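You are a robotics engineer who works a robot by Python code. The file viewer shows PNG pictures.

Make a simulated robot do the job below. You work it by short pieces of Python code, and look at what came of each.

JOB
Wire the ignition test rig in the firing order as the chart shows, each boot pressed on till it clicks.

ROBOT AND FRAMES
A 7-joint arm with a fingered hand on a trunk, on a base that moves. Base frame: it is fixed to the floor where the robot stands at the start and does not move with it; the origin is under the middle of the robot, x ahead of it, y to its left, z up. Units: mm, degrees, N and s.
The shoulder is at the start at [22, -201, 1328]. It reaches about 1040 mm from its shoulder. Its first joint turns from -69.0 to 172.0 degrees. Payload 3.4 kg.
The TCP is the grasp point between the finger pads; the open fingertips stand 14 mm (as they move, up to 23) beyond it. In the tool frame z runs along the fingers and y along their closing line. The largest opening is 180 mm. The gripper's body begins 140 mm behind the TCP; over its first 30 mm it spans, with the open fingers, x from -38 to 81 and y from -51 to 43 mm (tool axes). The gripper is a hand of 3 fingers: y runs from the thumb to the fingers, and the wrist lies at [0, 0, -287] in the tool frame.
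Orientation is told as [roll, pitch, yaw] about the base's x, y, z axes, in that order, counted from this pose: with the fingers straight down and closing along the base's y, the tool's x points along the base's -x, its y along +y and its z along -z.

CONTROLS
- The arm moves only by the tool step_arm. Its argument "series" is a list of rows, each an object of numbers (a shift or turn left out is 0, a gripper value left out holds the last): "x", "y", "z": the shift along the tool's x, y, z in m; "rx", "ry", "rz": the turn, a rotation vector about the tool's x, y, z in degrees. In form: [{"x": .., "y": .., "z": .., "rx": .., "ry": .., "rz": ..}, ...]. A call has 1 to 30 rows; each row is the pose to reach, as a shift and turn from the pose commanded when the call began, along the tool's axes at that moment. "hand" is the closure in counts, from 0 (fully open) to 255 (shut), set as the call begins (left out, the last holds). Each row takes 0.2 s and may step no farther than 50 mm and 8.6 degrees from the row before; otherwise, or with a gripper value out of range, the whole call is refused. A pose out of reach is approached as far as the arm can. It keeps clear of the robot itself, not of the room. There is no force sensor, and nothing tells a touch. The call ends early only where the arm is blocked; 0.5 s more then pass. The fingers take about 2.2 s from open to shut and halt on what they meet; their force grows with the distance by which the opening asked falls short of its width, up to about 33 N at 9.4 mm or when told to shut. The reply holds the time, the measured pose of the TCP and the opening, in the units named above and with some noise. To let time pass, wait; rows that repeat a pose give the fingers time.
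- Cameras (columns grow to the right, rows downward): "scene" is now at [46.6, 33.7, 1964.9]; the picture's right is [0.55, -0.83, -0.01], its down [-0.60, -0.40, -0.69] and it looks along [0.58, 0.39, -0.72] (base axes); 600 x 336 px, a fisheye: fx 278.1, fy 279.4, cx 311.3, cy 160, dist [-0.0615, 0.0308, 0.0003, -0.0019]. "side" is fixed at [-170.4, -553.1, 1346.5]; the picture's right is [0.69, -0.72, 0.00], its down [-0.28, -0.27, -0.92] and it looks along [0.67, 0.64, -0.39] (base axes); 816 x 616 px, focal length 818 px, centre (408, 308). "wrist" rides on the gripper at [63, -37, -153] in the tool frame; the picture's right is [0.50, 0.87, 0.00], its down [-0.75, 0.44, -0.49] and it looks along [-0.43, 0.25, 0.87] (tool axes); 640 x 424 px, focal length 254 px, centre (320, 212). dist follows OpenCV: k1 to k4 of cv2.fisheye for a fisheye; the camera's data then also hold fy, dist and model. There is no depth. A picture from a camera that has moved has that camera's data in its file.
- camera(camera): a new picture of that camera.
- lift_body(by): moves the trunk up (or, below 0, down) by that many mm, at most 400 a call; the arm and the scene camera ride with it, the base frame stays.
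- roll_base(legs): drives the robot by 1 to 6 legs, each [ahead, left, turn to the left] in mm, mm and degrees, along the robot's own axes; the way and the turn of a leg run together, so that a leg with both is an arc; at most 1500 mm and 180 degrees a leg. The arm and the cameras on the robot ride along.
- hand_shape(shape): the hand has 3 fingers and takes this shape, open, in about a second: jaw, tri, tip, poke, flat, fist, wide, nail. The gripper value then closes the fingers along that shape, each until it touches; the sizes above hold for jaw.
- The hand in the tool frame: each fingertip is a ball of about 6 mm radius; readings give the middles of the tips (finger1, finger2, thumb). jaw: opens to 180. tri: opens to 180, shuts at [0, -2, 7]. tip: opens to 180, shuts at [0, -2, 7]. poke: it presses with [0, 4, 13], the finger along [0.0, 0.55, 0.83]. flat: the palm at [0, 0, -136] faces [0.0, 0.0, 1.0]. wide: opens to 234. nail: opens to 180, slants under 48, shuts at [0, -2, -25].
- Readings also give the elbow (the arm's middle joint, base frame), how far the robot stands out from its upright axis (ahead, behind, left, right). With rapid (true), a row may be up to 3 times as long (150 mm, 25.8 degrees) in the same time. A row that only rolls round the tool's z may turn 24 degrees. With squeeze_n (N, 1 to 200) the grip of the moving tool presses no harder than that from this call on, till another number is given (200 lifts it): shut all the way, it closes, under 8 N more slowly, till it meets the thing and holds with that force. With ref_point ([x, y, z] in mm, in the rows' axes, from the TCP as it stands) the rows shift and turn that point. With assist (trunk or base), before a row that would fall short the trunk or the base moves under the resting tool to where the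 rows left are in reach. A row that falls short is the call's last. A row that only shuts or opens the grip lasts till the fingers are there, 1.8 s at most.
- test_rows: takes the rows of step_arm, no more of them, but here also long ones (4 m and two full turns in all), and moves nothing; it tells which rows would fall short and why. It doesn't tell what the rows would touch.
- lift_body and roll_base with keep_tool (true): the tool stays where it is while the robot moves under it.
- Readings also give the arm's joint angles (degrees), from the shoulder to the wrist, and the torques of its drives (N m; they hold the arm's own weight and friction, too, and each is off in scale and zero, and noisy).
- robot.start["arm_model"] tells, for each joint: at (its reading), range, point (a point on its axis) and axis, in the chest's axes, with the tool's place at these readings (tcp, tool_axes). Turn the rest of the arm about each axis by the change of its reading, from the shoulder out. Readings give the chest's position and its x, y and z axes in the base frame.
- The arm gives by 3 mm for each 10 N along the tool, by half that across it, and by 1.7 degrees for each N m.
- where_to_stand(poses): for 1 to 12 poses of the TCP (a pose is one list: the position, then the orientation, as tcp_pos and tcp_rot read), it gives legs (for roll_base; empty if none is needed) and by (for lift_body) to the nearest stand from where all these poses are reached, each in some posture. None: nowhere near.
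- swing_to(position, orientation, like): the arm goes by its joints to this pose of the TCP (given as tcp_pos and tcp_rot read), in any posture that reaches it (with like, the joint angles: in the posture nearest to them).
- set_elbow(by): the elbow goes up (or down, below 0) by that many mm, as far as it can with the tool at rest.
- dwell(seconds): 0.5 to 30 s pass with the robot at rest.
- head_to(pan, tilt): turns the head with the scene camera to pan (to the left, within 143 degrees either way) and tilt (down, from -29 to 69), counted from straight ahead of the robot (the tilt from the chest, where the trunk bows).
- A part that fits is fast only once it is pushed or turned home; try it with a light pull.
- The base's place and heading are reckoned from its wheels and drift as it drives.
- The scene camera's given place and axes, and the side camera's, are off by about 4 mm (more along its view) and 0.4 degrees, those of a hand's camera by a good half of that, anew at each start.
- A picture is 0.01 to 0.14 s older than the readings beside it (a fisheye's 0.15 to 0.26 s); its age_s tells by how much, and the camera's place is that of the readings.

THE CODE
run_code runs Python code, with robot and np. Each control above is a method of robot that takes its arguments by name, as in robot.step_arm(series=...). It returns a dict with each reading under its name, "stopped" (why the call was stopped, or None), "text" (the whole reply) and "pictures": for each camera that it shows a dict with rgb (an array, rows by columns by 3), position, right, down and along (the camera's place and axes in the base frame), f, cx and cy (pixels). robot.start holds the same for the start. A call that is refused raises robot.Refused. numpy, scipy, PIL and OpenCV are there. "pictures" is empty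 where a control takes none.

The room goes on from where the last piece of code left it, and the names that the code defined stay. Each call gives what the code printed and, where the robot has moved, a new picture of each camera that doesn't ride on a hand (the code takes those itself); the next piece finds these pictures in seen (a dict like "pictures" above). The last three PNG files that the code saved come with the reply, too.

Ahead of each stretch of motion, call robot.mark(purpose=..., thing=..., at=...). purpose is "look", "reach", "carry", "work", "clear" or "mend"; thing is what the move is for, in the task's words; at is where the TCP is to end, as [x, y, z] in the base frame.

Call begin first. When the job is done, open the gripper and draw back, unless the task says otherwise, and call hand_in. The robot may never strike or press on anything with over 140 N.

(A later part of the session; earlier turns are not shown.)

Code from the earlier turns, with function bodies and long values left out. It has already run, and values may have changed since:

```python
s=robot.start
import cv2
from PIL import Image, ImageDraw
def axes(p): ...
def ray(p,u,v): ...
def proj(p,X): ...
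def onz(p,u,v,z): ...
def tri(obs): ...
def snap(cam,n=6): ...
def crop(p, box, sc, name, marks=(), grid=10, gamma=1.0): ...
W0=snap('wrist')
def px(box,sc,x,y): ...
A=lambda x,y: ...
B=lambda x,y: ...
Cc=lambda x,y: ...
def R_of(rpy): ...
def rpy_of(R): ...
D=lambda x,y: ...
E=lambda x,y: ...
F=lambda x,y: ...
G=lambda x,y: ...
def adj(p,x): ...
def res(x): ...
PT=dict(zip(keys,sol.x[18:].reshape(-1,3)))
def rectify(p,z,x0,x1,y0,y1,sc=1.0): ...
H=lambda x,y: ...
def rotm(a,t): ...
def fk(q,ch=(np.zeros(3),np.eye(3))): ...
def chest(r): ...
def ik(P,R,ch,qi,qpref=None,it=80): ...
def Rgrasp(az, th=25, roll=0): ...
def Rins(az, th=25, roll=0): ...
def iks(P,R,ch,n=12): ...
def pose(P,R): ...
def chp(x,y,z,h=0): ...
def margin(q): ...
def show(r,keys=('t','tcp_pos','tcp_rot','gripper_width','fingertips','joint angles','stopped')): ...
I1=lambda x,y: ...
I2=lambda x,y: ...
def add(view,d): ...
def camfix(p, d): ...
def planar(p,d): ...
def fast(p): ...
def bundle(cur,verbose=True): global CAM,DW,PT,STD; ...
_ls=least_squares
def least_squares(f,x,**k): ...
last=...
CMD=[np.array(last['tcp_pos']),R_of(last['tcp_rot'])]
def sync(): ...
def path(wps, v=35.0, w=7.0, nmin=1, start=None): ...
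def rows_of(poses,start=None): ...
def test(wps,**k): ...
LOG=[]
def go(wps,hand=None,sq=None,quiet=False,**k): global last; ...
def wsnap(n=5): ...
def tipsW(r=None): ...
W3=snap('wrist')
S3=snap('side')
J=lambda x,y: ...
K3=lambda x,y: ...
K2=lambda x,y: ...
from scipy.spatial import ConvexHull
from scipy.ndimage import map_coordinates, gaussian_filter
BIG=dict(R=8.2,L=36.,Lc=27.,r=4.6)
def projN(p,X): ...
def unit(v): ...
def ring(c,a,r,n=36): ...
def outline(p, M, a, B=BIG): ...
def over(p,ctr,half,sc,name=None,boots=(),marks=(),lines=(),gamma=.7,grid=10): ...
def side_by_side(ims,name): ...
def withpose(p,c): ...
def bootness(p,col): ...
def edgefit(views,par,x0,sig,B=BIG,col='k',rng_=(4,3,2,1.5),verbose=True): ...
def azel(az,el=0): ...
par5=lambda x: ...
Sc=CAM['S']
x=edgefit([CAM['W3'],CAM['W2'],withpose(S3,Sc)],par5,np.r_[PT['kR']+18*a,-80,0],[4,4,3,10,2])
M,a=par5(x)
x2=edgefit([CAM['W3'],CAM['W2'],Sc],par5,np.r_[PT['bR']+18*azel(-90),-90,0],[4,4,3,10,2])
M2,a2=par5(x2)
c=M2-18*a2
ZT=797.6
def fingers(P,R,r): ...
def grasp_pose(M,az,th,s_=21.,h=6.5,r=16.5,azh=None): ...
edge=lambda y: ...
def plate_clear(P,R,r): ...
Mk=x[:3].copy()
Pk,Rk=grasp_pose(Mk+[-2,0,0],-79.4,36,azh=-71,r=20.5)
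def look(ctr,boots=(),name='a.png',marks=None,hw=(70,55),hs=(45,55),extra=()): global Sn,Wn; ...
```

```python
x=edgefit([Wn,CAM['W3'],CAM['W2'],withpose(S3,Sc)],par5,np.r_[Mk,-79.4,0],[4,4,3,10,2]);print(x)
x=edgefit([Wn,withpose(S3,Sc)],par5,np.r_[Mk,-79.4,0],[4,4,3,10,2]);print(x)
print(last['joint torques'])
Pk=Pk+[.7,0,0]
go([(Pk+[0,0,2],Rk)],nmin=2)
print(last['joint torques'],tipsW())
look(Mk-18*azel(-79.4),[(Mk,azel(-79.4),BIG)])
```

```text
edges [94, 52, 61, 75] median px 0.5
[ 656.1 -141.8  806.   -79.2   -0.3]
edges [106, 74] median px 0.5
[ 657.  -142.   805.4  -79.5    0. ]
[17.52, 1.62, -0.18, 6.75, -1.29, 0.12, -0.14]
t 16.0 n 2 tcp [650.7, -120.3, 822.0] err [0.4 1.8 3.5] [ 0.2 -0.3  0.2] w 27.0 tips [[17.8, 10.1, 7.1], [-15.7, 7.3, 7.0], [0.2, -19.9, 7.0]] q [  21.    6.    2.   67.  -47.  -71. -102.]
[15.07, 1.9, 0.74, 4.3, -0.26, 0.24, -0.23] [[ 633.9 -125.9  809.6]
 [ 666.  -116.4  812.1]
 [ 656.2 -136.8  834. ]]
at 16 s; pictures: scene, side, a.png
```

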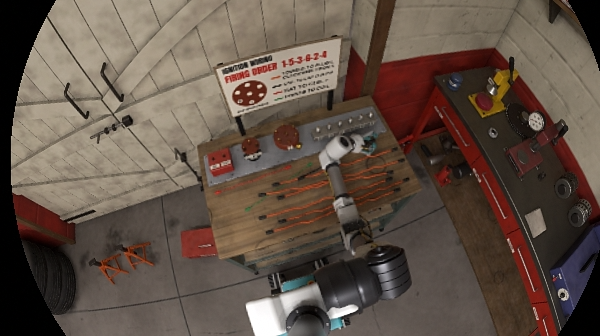

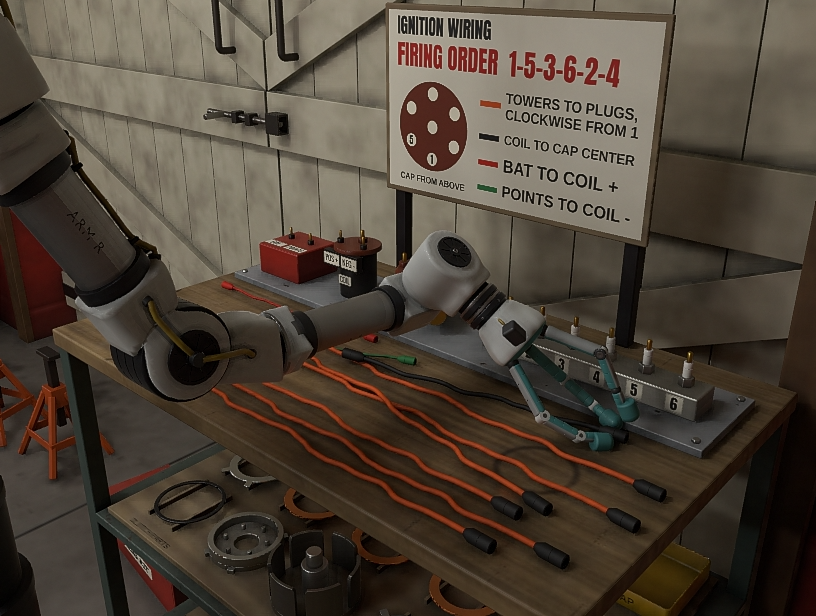

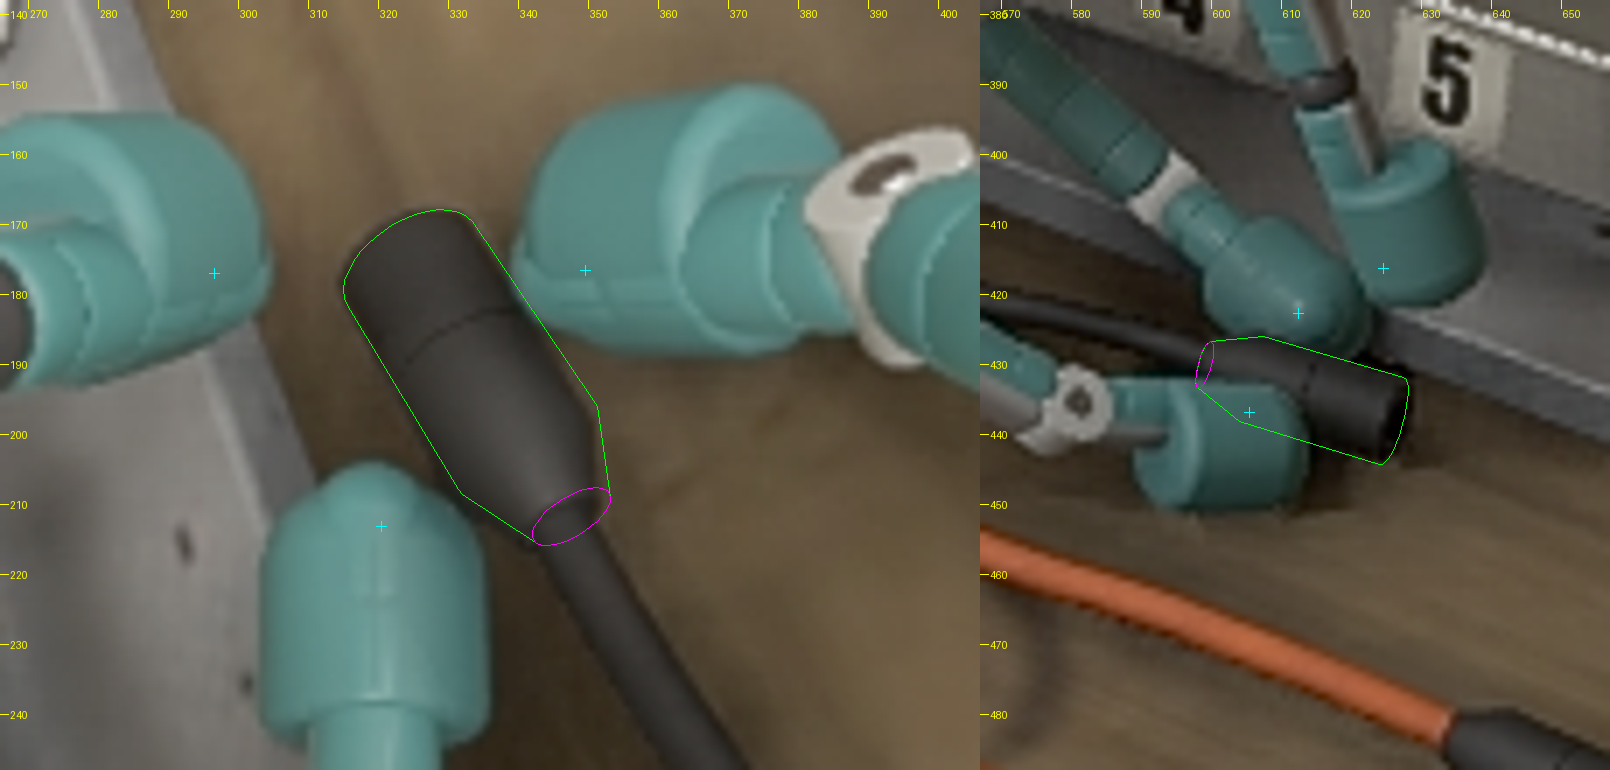

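```python
Pk,Rk=grasp_pose(Mk+[-4.5,0,0],-79.4,36,azh=-63,r=20.5)
go([(Pk+[0,0,2],Rk)],nmin=3)
print(last['joint torques'],tipsW())
look(Mk-18*azel(-79.4),[(Mk,azel(-79.4),BIG)])
def finger_lines(r=None):
    r=r or last;P=np.array(r['tcp_pos']);R=R_of(r['tcp_rot']);return [f[:,:3] for f in fingers(P,R,20.3)]
over(Sn,(575,410),(80,60),9,'b.png',lines=finger_lines()+[np.array([[edge(y),y,810.5] for y in(-220,100)])],gamma=.55)
```

```text
t 17.3 n 3 tcp [647.4, -121.7, 820.4] err [0.3 0.4 1.9] [-0.4 -0.3 -0.3] w 28.7 tips [[17.8, 10.1, 7.1], [-18.3, 12.5, 7.1], [0.2, -19.9, 7.0]] q [  16.    8.    1.   74.  -43.  -66. -108.]
[13.57, 1.37, -0.98, 5.96, -0.56, -0.13, -0.32] [[ 631.5 -129.6  808. ]
 [ 663.1 -112.1  806.1]
 [ 655.  -137.2  832.5]]
at 17 s; pictures: scene, side, a.png, b.png
```

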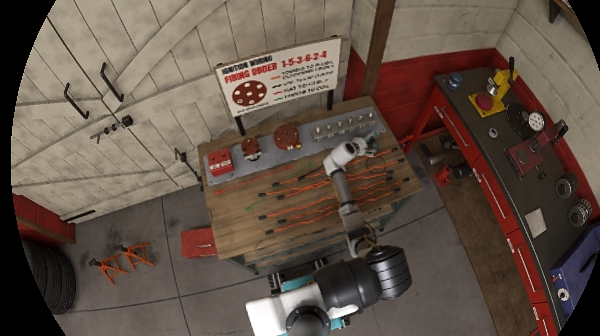

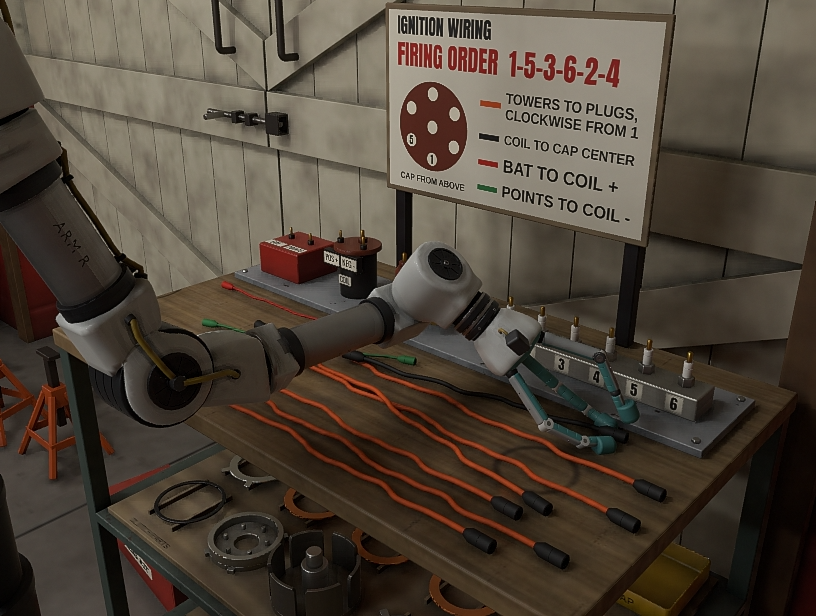

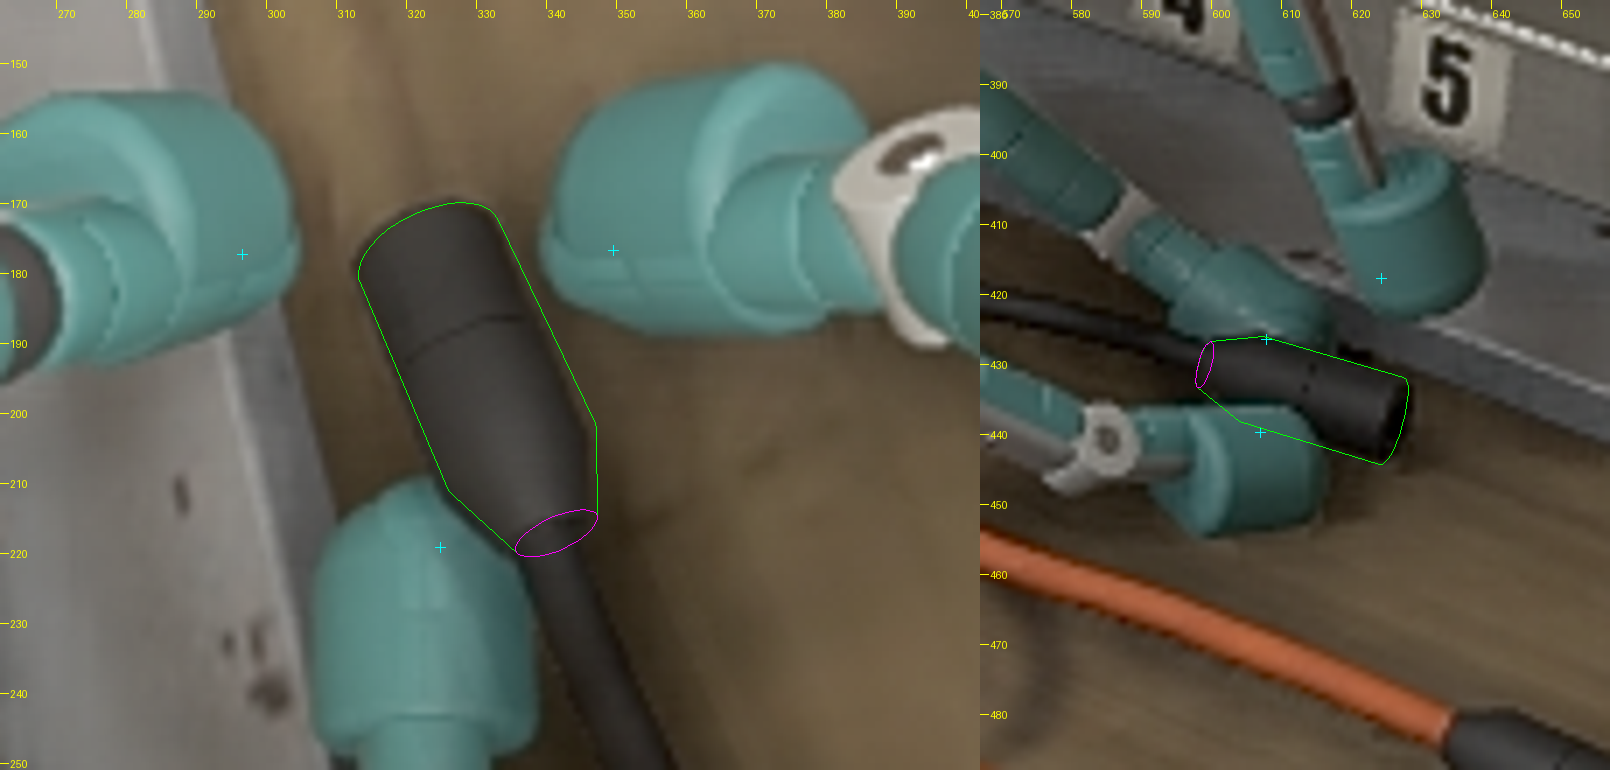

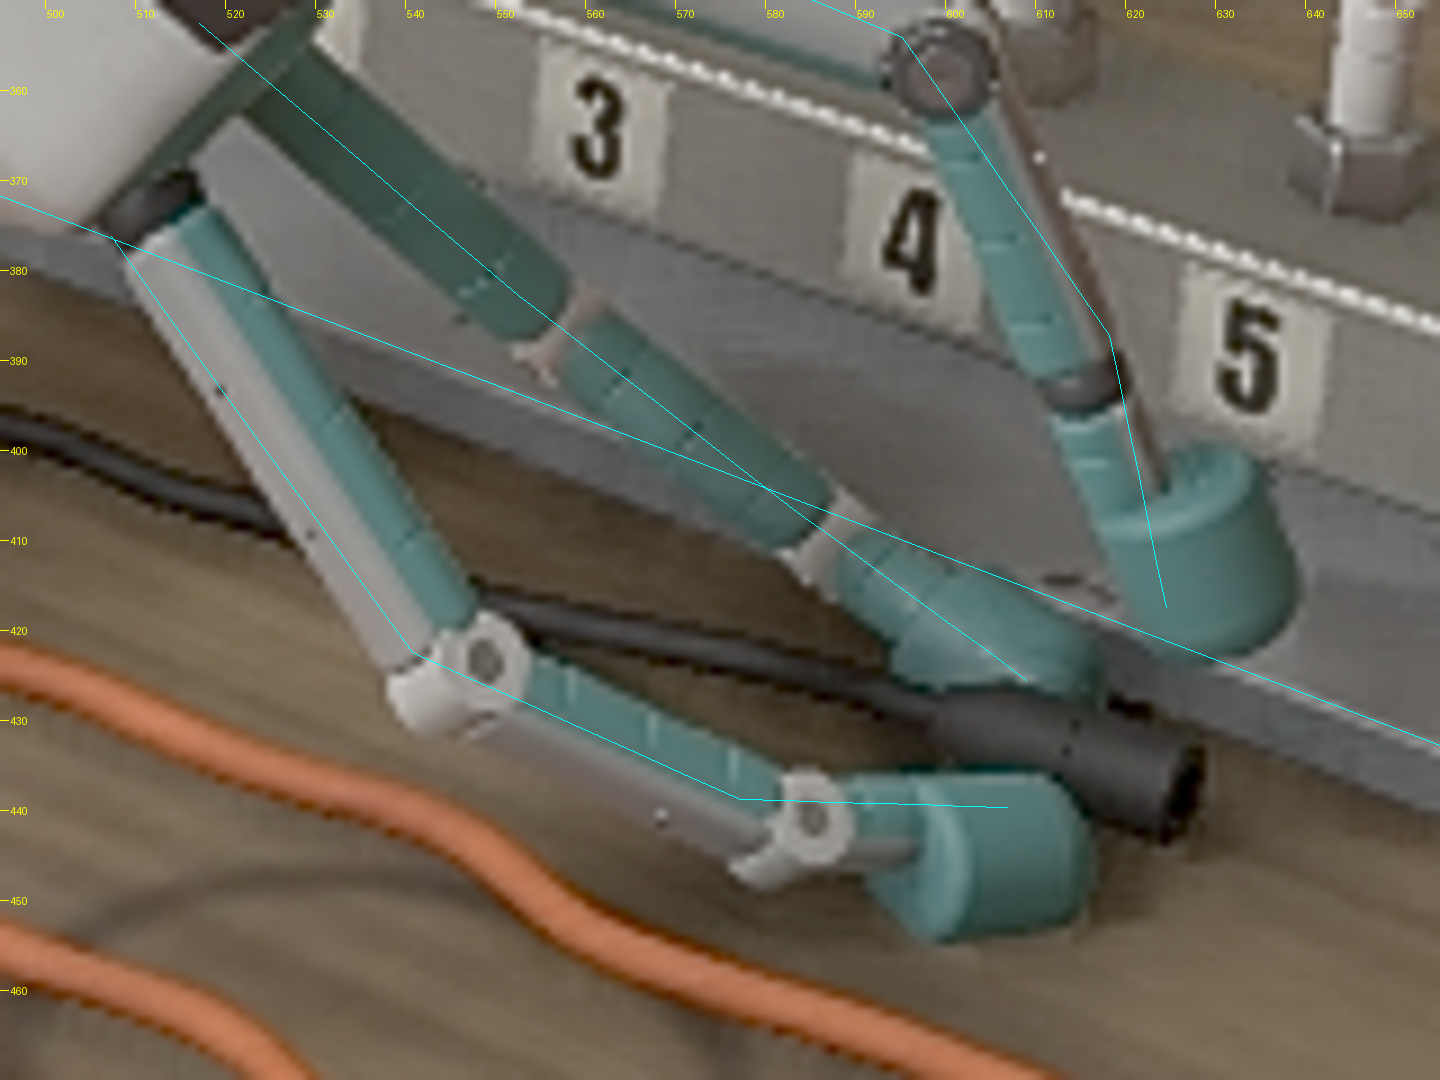

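```python
Pk2=CMD[0]+[-1,-3,-3.]
go([(Pk2,Rk)],hand=255,sq=12,nmin=4)
print(last['joint torques'],tipsW())
look(Mk-18*azel(-79.4),[(Mk,azel(-79.4),BIG)])
```

```text
t 19.5 n 4 tcp [646.5, -122.4, 820.0] err [0.4 2.7 4.5] [-0.5 -0.4 -0.1] w 7.9 tips [[9.4, 1.8, 5.2], [-10.8, 0.9, 5.4], [0.6, -3.5, 4.6]] q [  16.    8.    1.   74.  -43.  -66. -108.]
[10.94, 2.86, 1.47, 2.88, 0.16, -0.55, -0.06] [[ 639.6 -129.5  815.5]
 [ 657.9 -121.   816.2]
 [ 648.6 -127.8  820.2]]
at 20 s; pictures: scene, side, a.png
```

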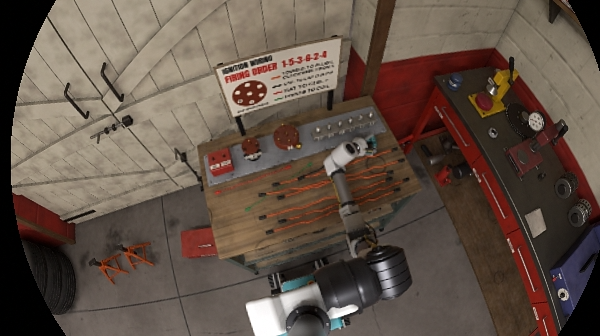

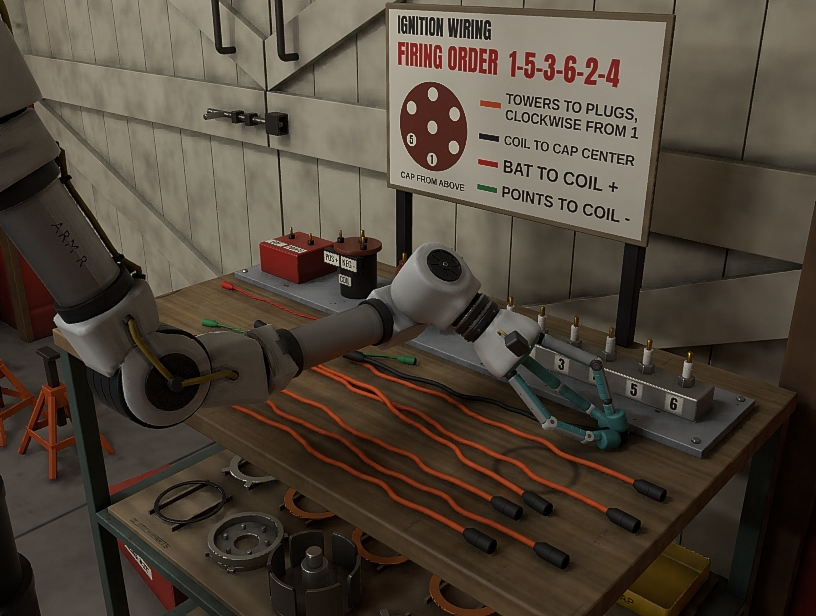

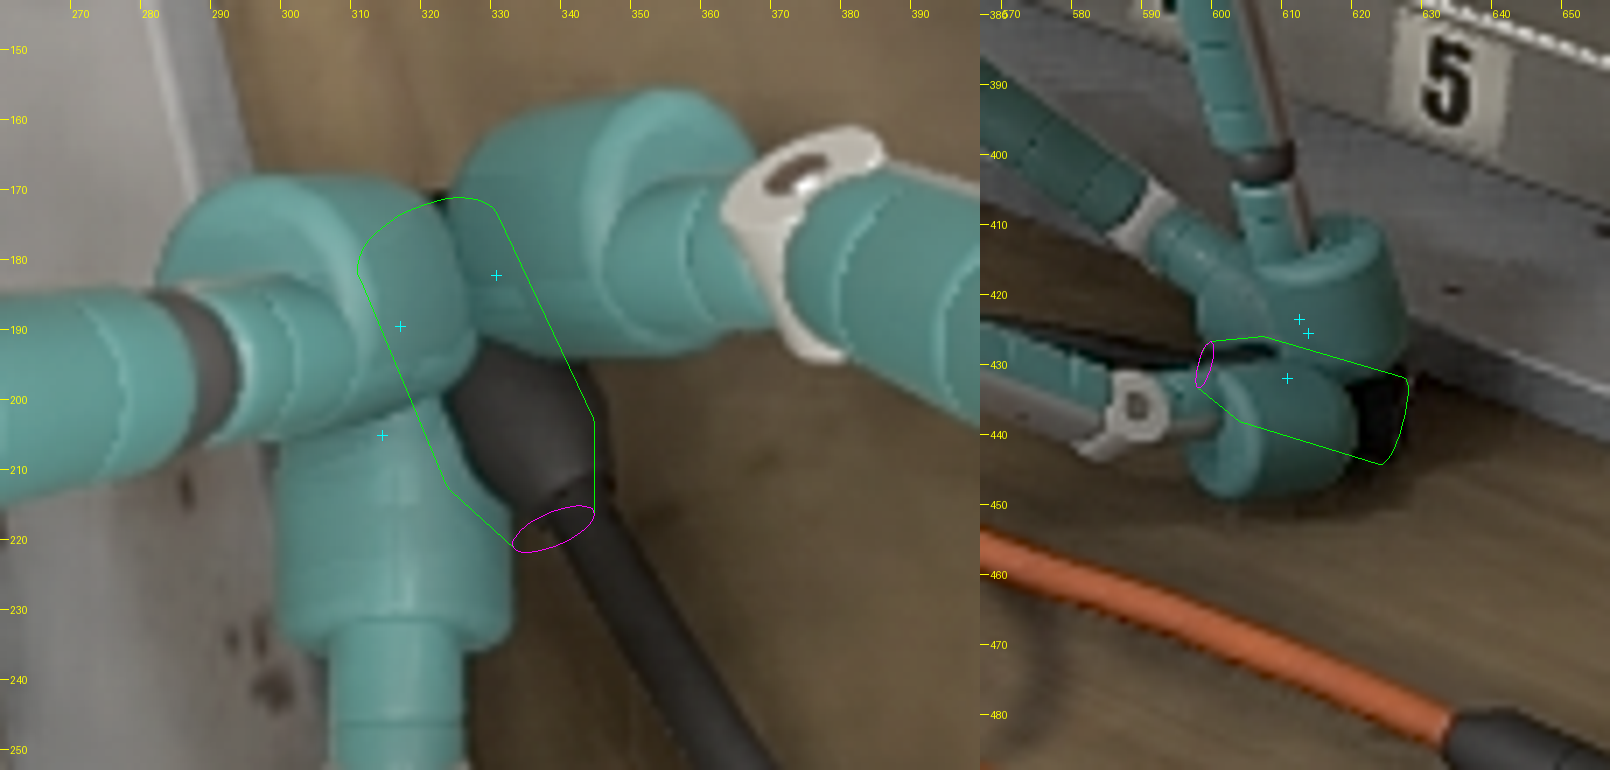

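```python
robot.mark(purpose='mend',thing='black coil lead, right boot',at=CMD[0].tolist())
go([(CMD[0]+[-1,0,0],Rk)],hand=215,sq=200,nmin=3)
print(last['joint torques'],tipsW())
look(Mk-18*azel(-79.4),[])
x=edgefit([Wn,Sn],par5,np.r_[654,-142,805.6,-72,0],[5,5,1,10,1],rng_=(6,4,3,2,1.5));print(x)
M,a=par5(x)
look(M-18*a,[(M,a,BIG)])
def rel(M,a,r=None):
    t=tipsW(r)-M;lat=np.cross([0,0,1],a);lat=unit(lat);u=np.cross(a,lat)
    return np.c_[-t@a,t@lat,t@u]
print('s,lat,up',rel(M,a))
```

```text
t 21.4 n 3 tcp [646.1, -125.2, 818.7] err [ 1.  -0.1  3.2] [-0.5 -0.4 -0.3] w 27.9 tips [[18.3, 9.5, 7.6], [-18.3, 8.8, 7.1], [0.3, -21.1, 7.0]] q [  16.    8.    1.   74.  -43.  -66. -108.]
[11.17, 0.03, 0.18, 3.88, 0.25, -0.39, -0.03] [[ 630.1 -134.   806.5]
 [ 662.8 -117.6  807.4]
 [ 653.9 -141.4  831.8]]
edges [111, 30] median px 0.25
[ 648.3 -145.4  806.7  -75.7   -0.1]
s,lat,up [[ 15.5 -14.8  -0.2]
 [ 23.4  20.9   0.7]
 [  2.5   6.4  25.1]]
at 21 s; pictures: scene, side, a.png
```

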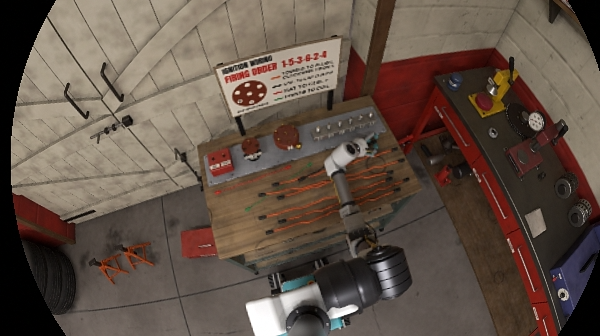

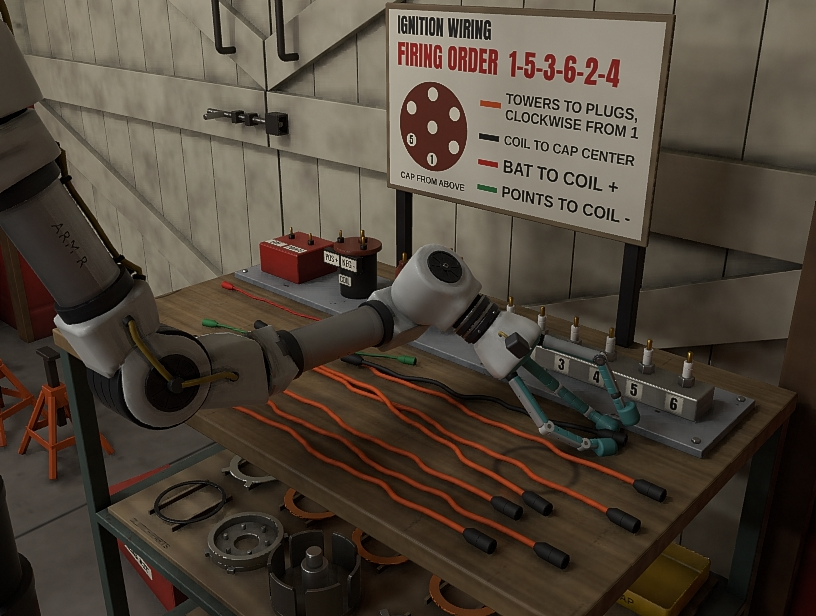

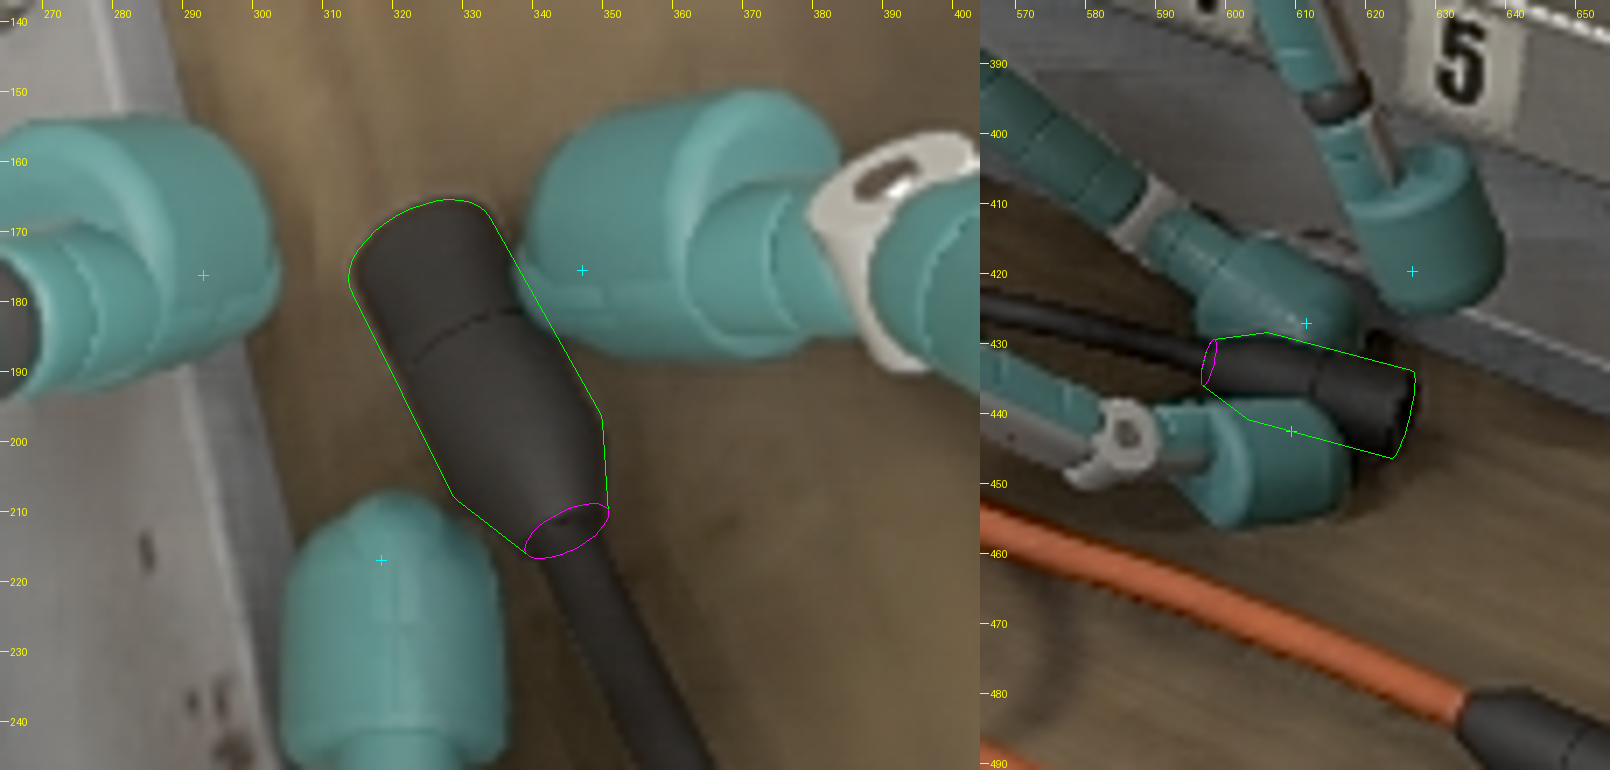

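```python
ps=[robot.camera(camera='wrist')['pictures']['wrist'] for i in range(8)]
print(np.array([p['position'] for p in ps]).std(0), np.degrees(np.array([p['along'] for p in ps]).std(0)))
ZT=800.
Fm=CMD[0]+CMD[1]@[0,10,7]
Rk=Rgrasp(-69,36);Pk=Fm+[-2,0,0]-Rk@[0,10,7]
go([(Pk,Rk)],hand=237,nmin=3)
print(last['joint torques'],tipsW())
look(M-18*a,[(M,a,BIG)])
```

```text
[0. 0. 0.] [0. 0. 0.]
t 22.6 n 3 tcp [642.8, -124.4, 815.1] err [-0.3  0.7 -0.4] [-0.1 -0.1 -0. ] w 16.9 tips [[11.1, 4.2, 7.3], [-10.9, 3.6, 5.9], [0.2, -8.2, 3.3]] q [  19.    7.    1.   70.  -46.  -70. -104.]
[16.62, 1.88, 0.4, 6.46, -1.36, -0.01, -0.14] [[ 633.7 -131.6  807.4]
 [ 653.9 -123.   808.7]
 [ 645.3 -131.5  819.8]]
at 23 s; pictures: scene, side, a.png
```

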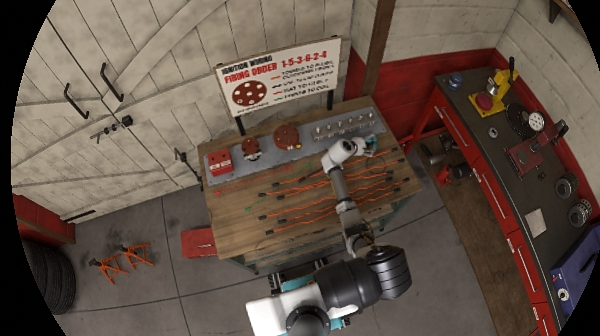

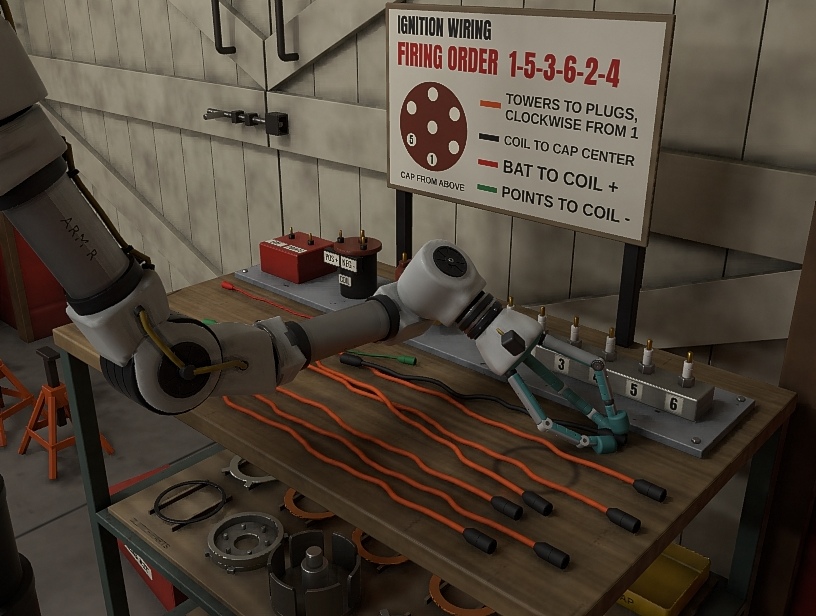

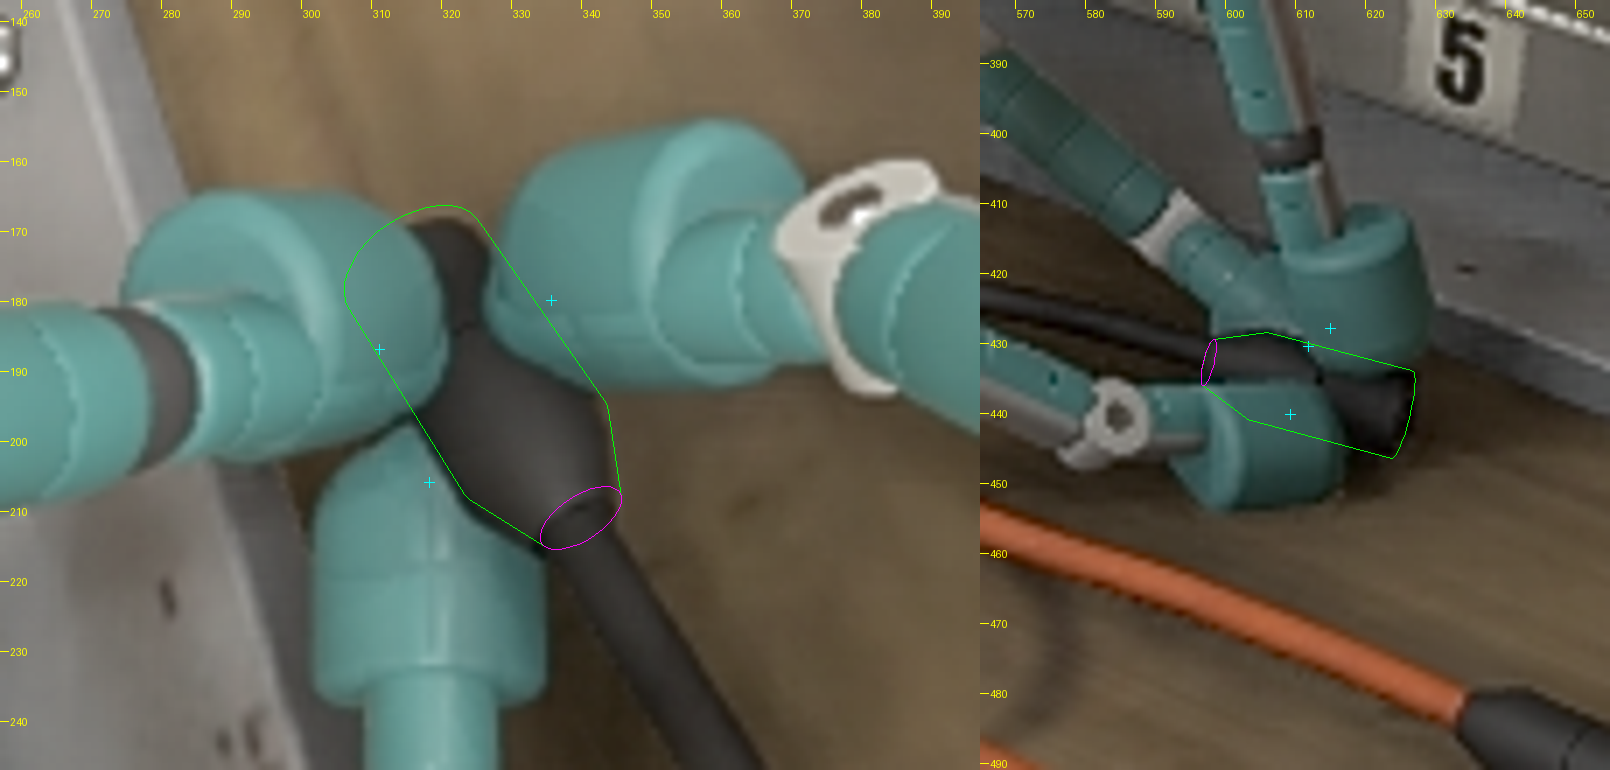

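```python
robot.mark(purpose='carry',thing='black coil lead to cap centre',at=(PT['tc']+[0,0,20]).tolist())
go([(CMD[0]+[-3,8,45],Rk)],v=18)
def TCP(): return np.array(last['tcp_pos']),R_of(last['tcp_rot'])
P,R=TCP()
look(P+R@[0,4,7])
```

```text
t 24.1 n 4 tcp [638.8, -116.8, 860.2] err [-1.3  0.3 -0.3] [ 0.1 -0.1 -0.1] w 15.5 tips [[11.1, 4.2, 7.3], [-10.9, 5.0, 6.3], [0.0, -8.1, 4.9]] q [  19.    6.    2.   77.  -45.  -75. -109.]
at 24 s; pictures: scene, side, a.png
```

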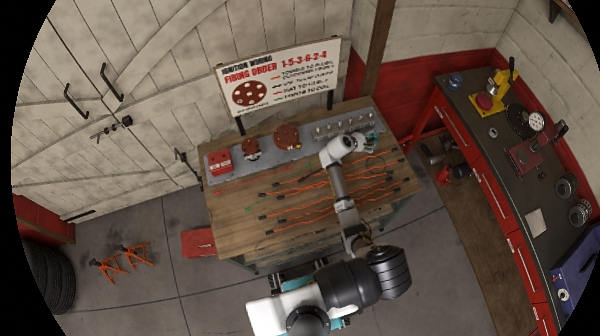

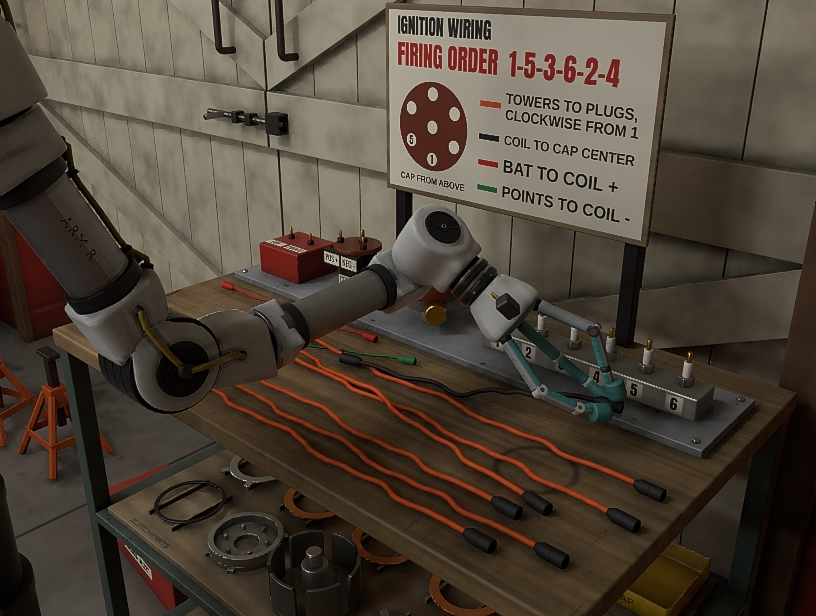

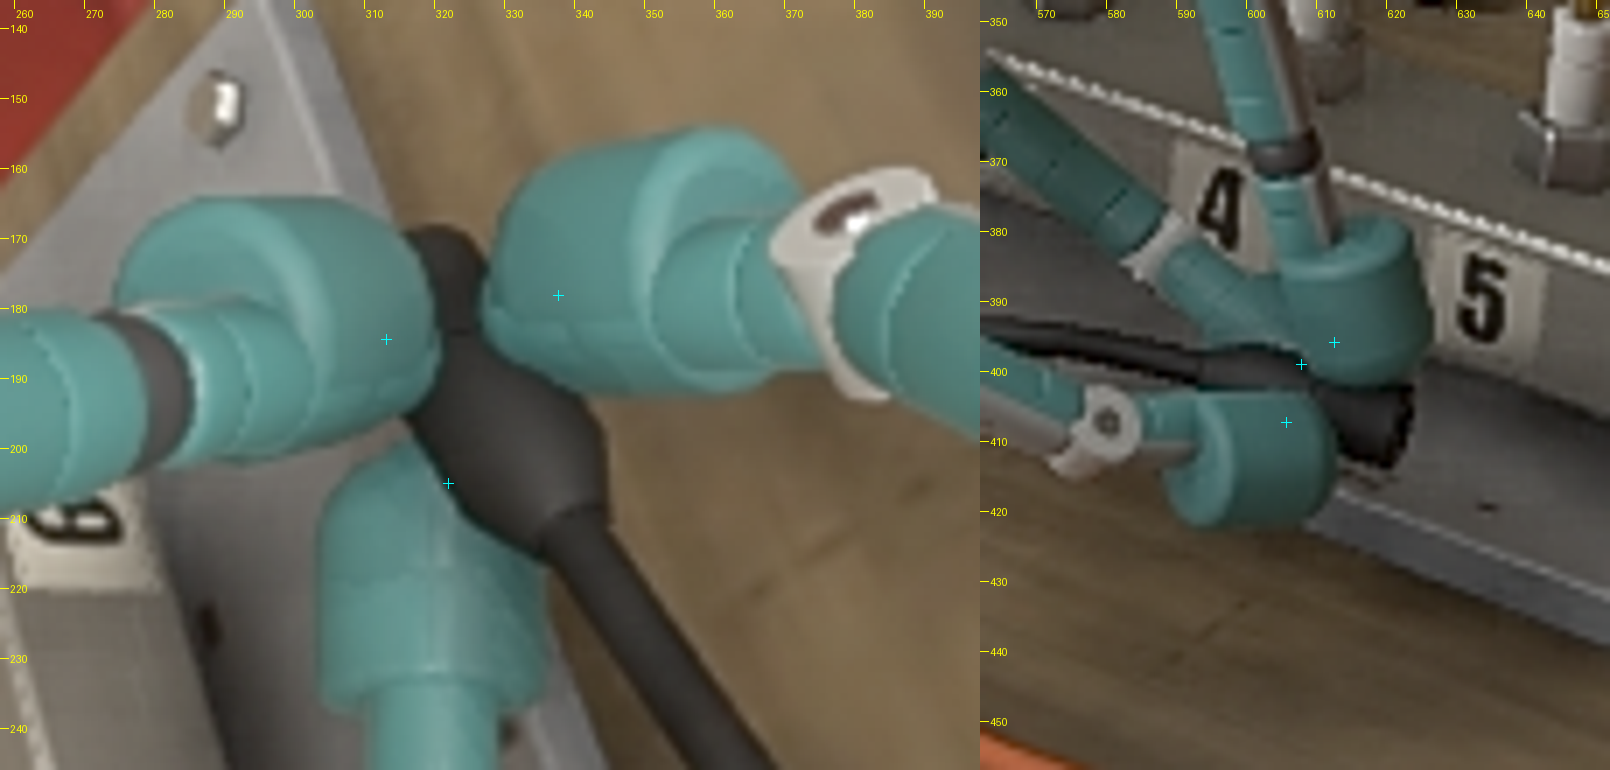

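```python
x=edgefit([Wn,Sn],par5,np.r_[M+[-3,8,45],-75,0],[3,3,3,8,8]);print(x)
M,a=par5(x);Mt=R.T@(M-P);at=R.T@a;print('tool',Mt,at*100,'s,lat,up',rel(M,a))
side_by_side([over(Wn,M-18*a,(32,36),13,boots=[(M,a,BIG)]),over(Sn,M-18*a,(28,36),13,boots=[(M,a,BIG)])],'a.png')
def align(a,b):
    v=np.cross(a,b);n=np.linalg.norm(v)
    return np.eye(3) if n<1e-9 else rotm(v/n,np.arctan2(n,a@b))
def ins_pose(T,Mt,at,az):
    th=np.degrees(np.arctan2(at[1]*-1,at[2]));R=Rins(az,th);R=align(R@at,np.array([0,0,-1.]))@R
    return np.array(T)-R@Mt,R
ch=chest(last)
for az in (-90,-120,-150,180,150):
    Pi,Ri=ins_pose(PT['tc']+[0,0,10],Mt,at,az)
    q=np.array(last['joint angles'])
    for Pp,Rp in path([(P+[0,100,100],Rgrasp(-75,60)),(Pi,Ri)]): q,e,pts=ik(Pp,Rp,ch,q,it=25)
    print(az,Pi,q.round(),round(e,1),'wrist',pts[5])
```

```text
edges [38, 19] median px 0.27
[ 647.6 -136.9  850.5  -74.7   -2.3]
tool [-1.  -5.1 23.4] [  9.7 -55.4  82.7] s,lat,up [[ 17.3 -13.9   1.3]
 [ 20.7   7.9   1.2]
 [ 13.5  -2.3  12.8]]
-90 [755.  269.2 949.2] [  60.   -8.   28.   53.    7. -108.  -98.] 0.0 wrist [ 731.8  109.5 1186.8]
-120 [751.  272.  949.2] [ 46.  32. -39.  89.  61. -75. -27.] 0.0 wrist [ 651.   145.3 1186.8]
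-150 [749.  276.4 949.2] [ 46.  36. -53. 100.  41. -71.  19.] 0.0 wrist [ 599.   216.6 1186.7]
180 [749.4 281.2 949.2] [ 56.  32. -71.  99.  30. -82.  61.] 0.0 wrist [ 589.6  304.4 1186.7]
150 [752.2 285.2 949.2] [  42.    1.  -38.   78.   -8. -100.   59.] 0.0 wrist [ 625.4  385.2 1186.7]
at 24 s; pictures: a.png
```

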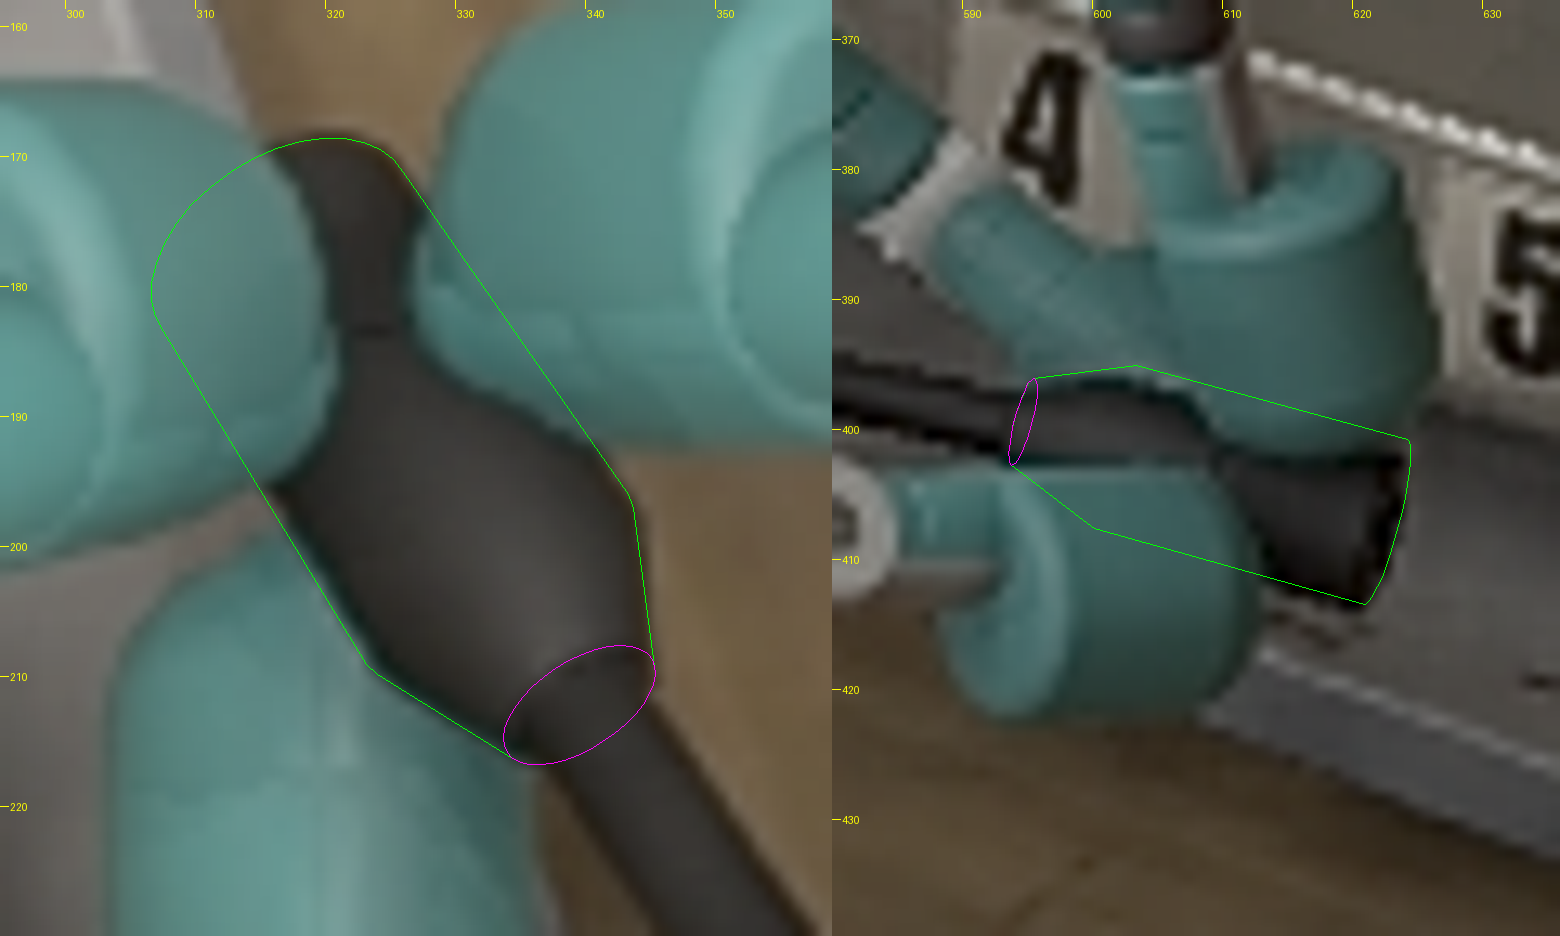

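```python
def tomount(p,r):
    P=np.array(r['tcp_pos']);R=R_of(r['tcp_rot']);return np.r_[R.T@(p['position']-P),(axes(p)@R).ravel()]
raw=snap('wrist',1)
mm=np.array([tomount(W0,s),tomount(raw,last),tomount(W3,LOG[0])]);print(np.round(mm,3).tolist())
mo=mm.mean(0);MOUNT=dict(position=mo[:3],right=mo[3:6],down=mo[6:9],along=mo[9:12])
def toolcam(p): return camfix(withpose(p,MOUNT),DW)
def inhand(p,Mt,at,B=BIG,col='k',r=None,rng_=(4,3,2,1.5),wt=.5):
    # boot pose in the tool frame from the wrist picture and the three fingertips
    r=r or last;T=np.array(r['fingertips']);tc=toolcam(p)
    def par(x): return x[:3],unit([x[3],x[4],1])
    def extra(x):
        M,a=par(x);d=np.linalg.norm(np.cross(T-M,a),axis=1);return [(d[0]-d[1])/(wt*1.5),(d[2]-(d[0]+d[1])/2)/(wt*2.5)]
    x=edgefit2([tc],par,np.r_[Mt,at[0]/at[2],at[1]/at[2]],[3,3,3,.15,.2],B,col,rng_,extra)
    M,a=par(x);d=np.linalg.norm(np.cross(T-M,a),axis=1)
    print('in hand: mouth',M,'axis',a*100,'tilt',np.degrees(np.arccos(a[2])).round(1),'tip dist',d,'s',-(T-M)@a);return M,a
def edges(p,g,teal,M,a,B,rg):
    o=outline(p,M,a,B);o2=np.vstack([o,o[:1]]);sl=np.r_[0,np.cumsum(np.linalg.norm(np.diff(o2,axis=0),axis=1))]
    ss=np.arange(0,sl[-1],1.);f=lambda t:np.c_[np.interp(t%sl[-1],sl,o2[:,0]),np.interp(t%sl[-1],sl,o2[:,1])]
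    u=f(ss);tn=f(ss+.7)-f(ss-.7);n=np.c_[tn[:,1],-tn[:,0]];n/=np.linalg.norm(n,axis=1)[:,None];n*=np.sign(((u-u.mean(0))*n).sum(1))[:,None]
    tt=np.arange(-rg-.5,rg+.51,.25);Q=u[:,None]+tt[None,:,None]*n[:,None]
    v=map_coordinates(g,[Q[...,1]-.5,Q[...,0]-.5],order=1,mode='nearest');gr=v[:,:-4]-v[:,4:];k=gr.argmax(1);e=u+tt[2:-2][k][:,None]*n
    bad=map_coordinates(teal.astype(float),[e[:,1]-.5,e[:,0]-.5],order=0,mode='nearest')>0
    ok=(gr.max(1)>.1)&~bad&(k>0)&(k<gr.shape[1]-1);return e[ok],n[ok]
def edgefit2(views,par,x0,sig,B,col,rng_,extra=lambda x:[]):
    x=np.array(x0,float);G_=[bootness(p,col) for p in views]
    for rg in rng_:
        M,a=par(x);tg=[(p,*edges(p,g,t,M,a,B,rg)) for p,(g,t) in zip(views,G_)]
        def res(x):
            M,a=par(x);r=list((x-x0)/sig)+list(extra(x))
            for p,e,n in tg:
                if len(e):
                    d=((outline(p,M,a,B)@n.T).max(0)-(e*n).sum(1))/.6;r+=list(.6*np.sign(d)*np.sqrt(np.log1p(d*d)))
            return np.array(r)
        x=_ls(res,x,x_scale=np.array(sig,float)).x
    print('edges',[len(t[1]) for t in tg],end=' ');return x
Mt,at=inhand(Wn,Mt,at)
over(toolcam(Wn),Mt-18*at,(32,36),13,'a.png',boots=[(Mt,at,BIG)],marks=last['fingertips'])
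Pi,Ri=ins_pose(PT['tc']+[0,0,2.7+15],Mt,at,-130)
wp=[(np.array([655,-40,935.]),Rgrasp(-80,60)),(np.array([715,170,985.]),Rgrasp(-110,100)),(Pi+[0,-4,15],Ri),(Pi,Ri)]
test(wp)
```

```text
[[63.865, -37.335, -151.854, 0.501, 0.866, 0.0, -0.754, 0.436, -0.492, -0.426, 0.246, 0.871], [61.885, -37.602, -152.285, 0.5, 0.866, 0.001, -0.754, 0.436, -0.491, -0.426, 0.245, 0.871], [62.705, -36.153, -151.367, 0.501, 0.865, -0.002, -0.754, 0.435, -0.491, -0.424, 0.248, 0.871]]
edges [38] in hand: mouth [ 1.1 -5.2 20. ] axis [  7.9 -53.1  84.4] tilt 32.5 tip dist [11.2 10.7 10.5] s [14.9 17.9 11.2]
every row is in reach
fingertips at the last pose, as now bent (base frame): [[751.0, 287.0, 949.0], [768.0, 273.0, 952.0], [753.0, 271.0, 945.0]]
at 24 s; pictures: scene, side, a.png
```

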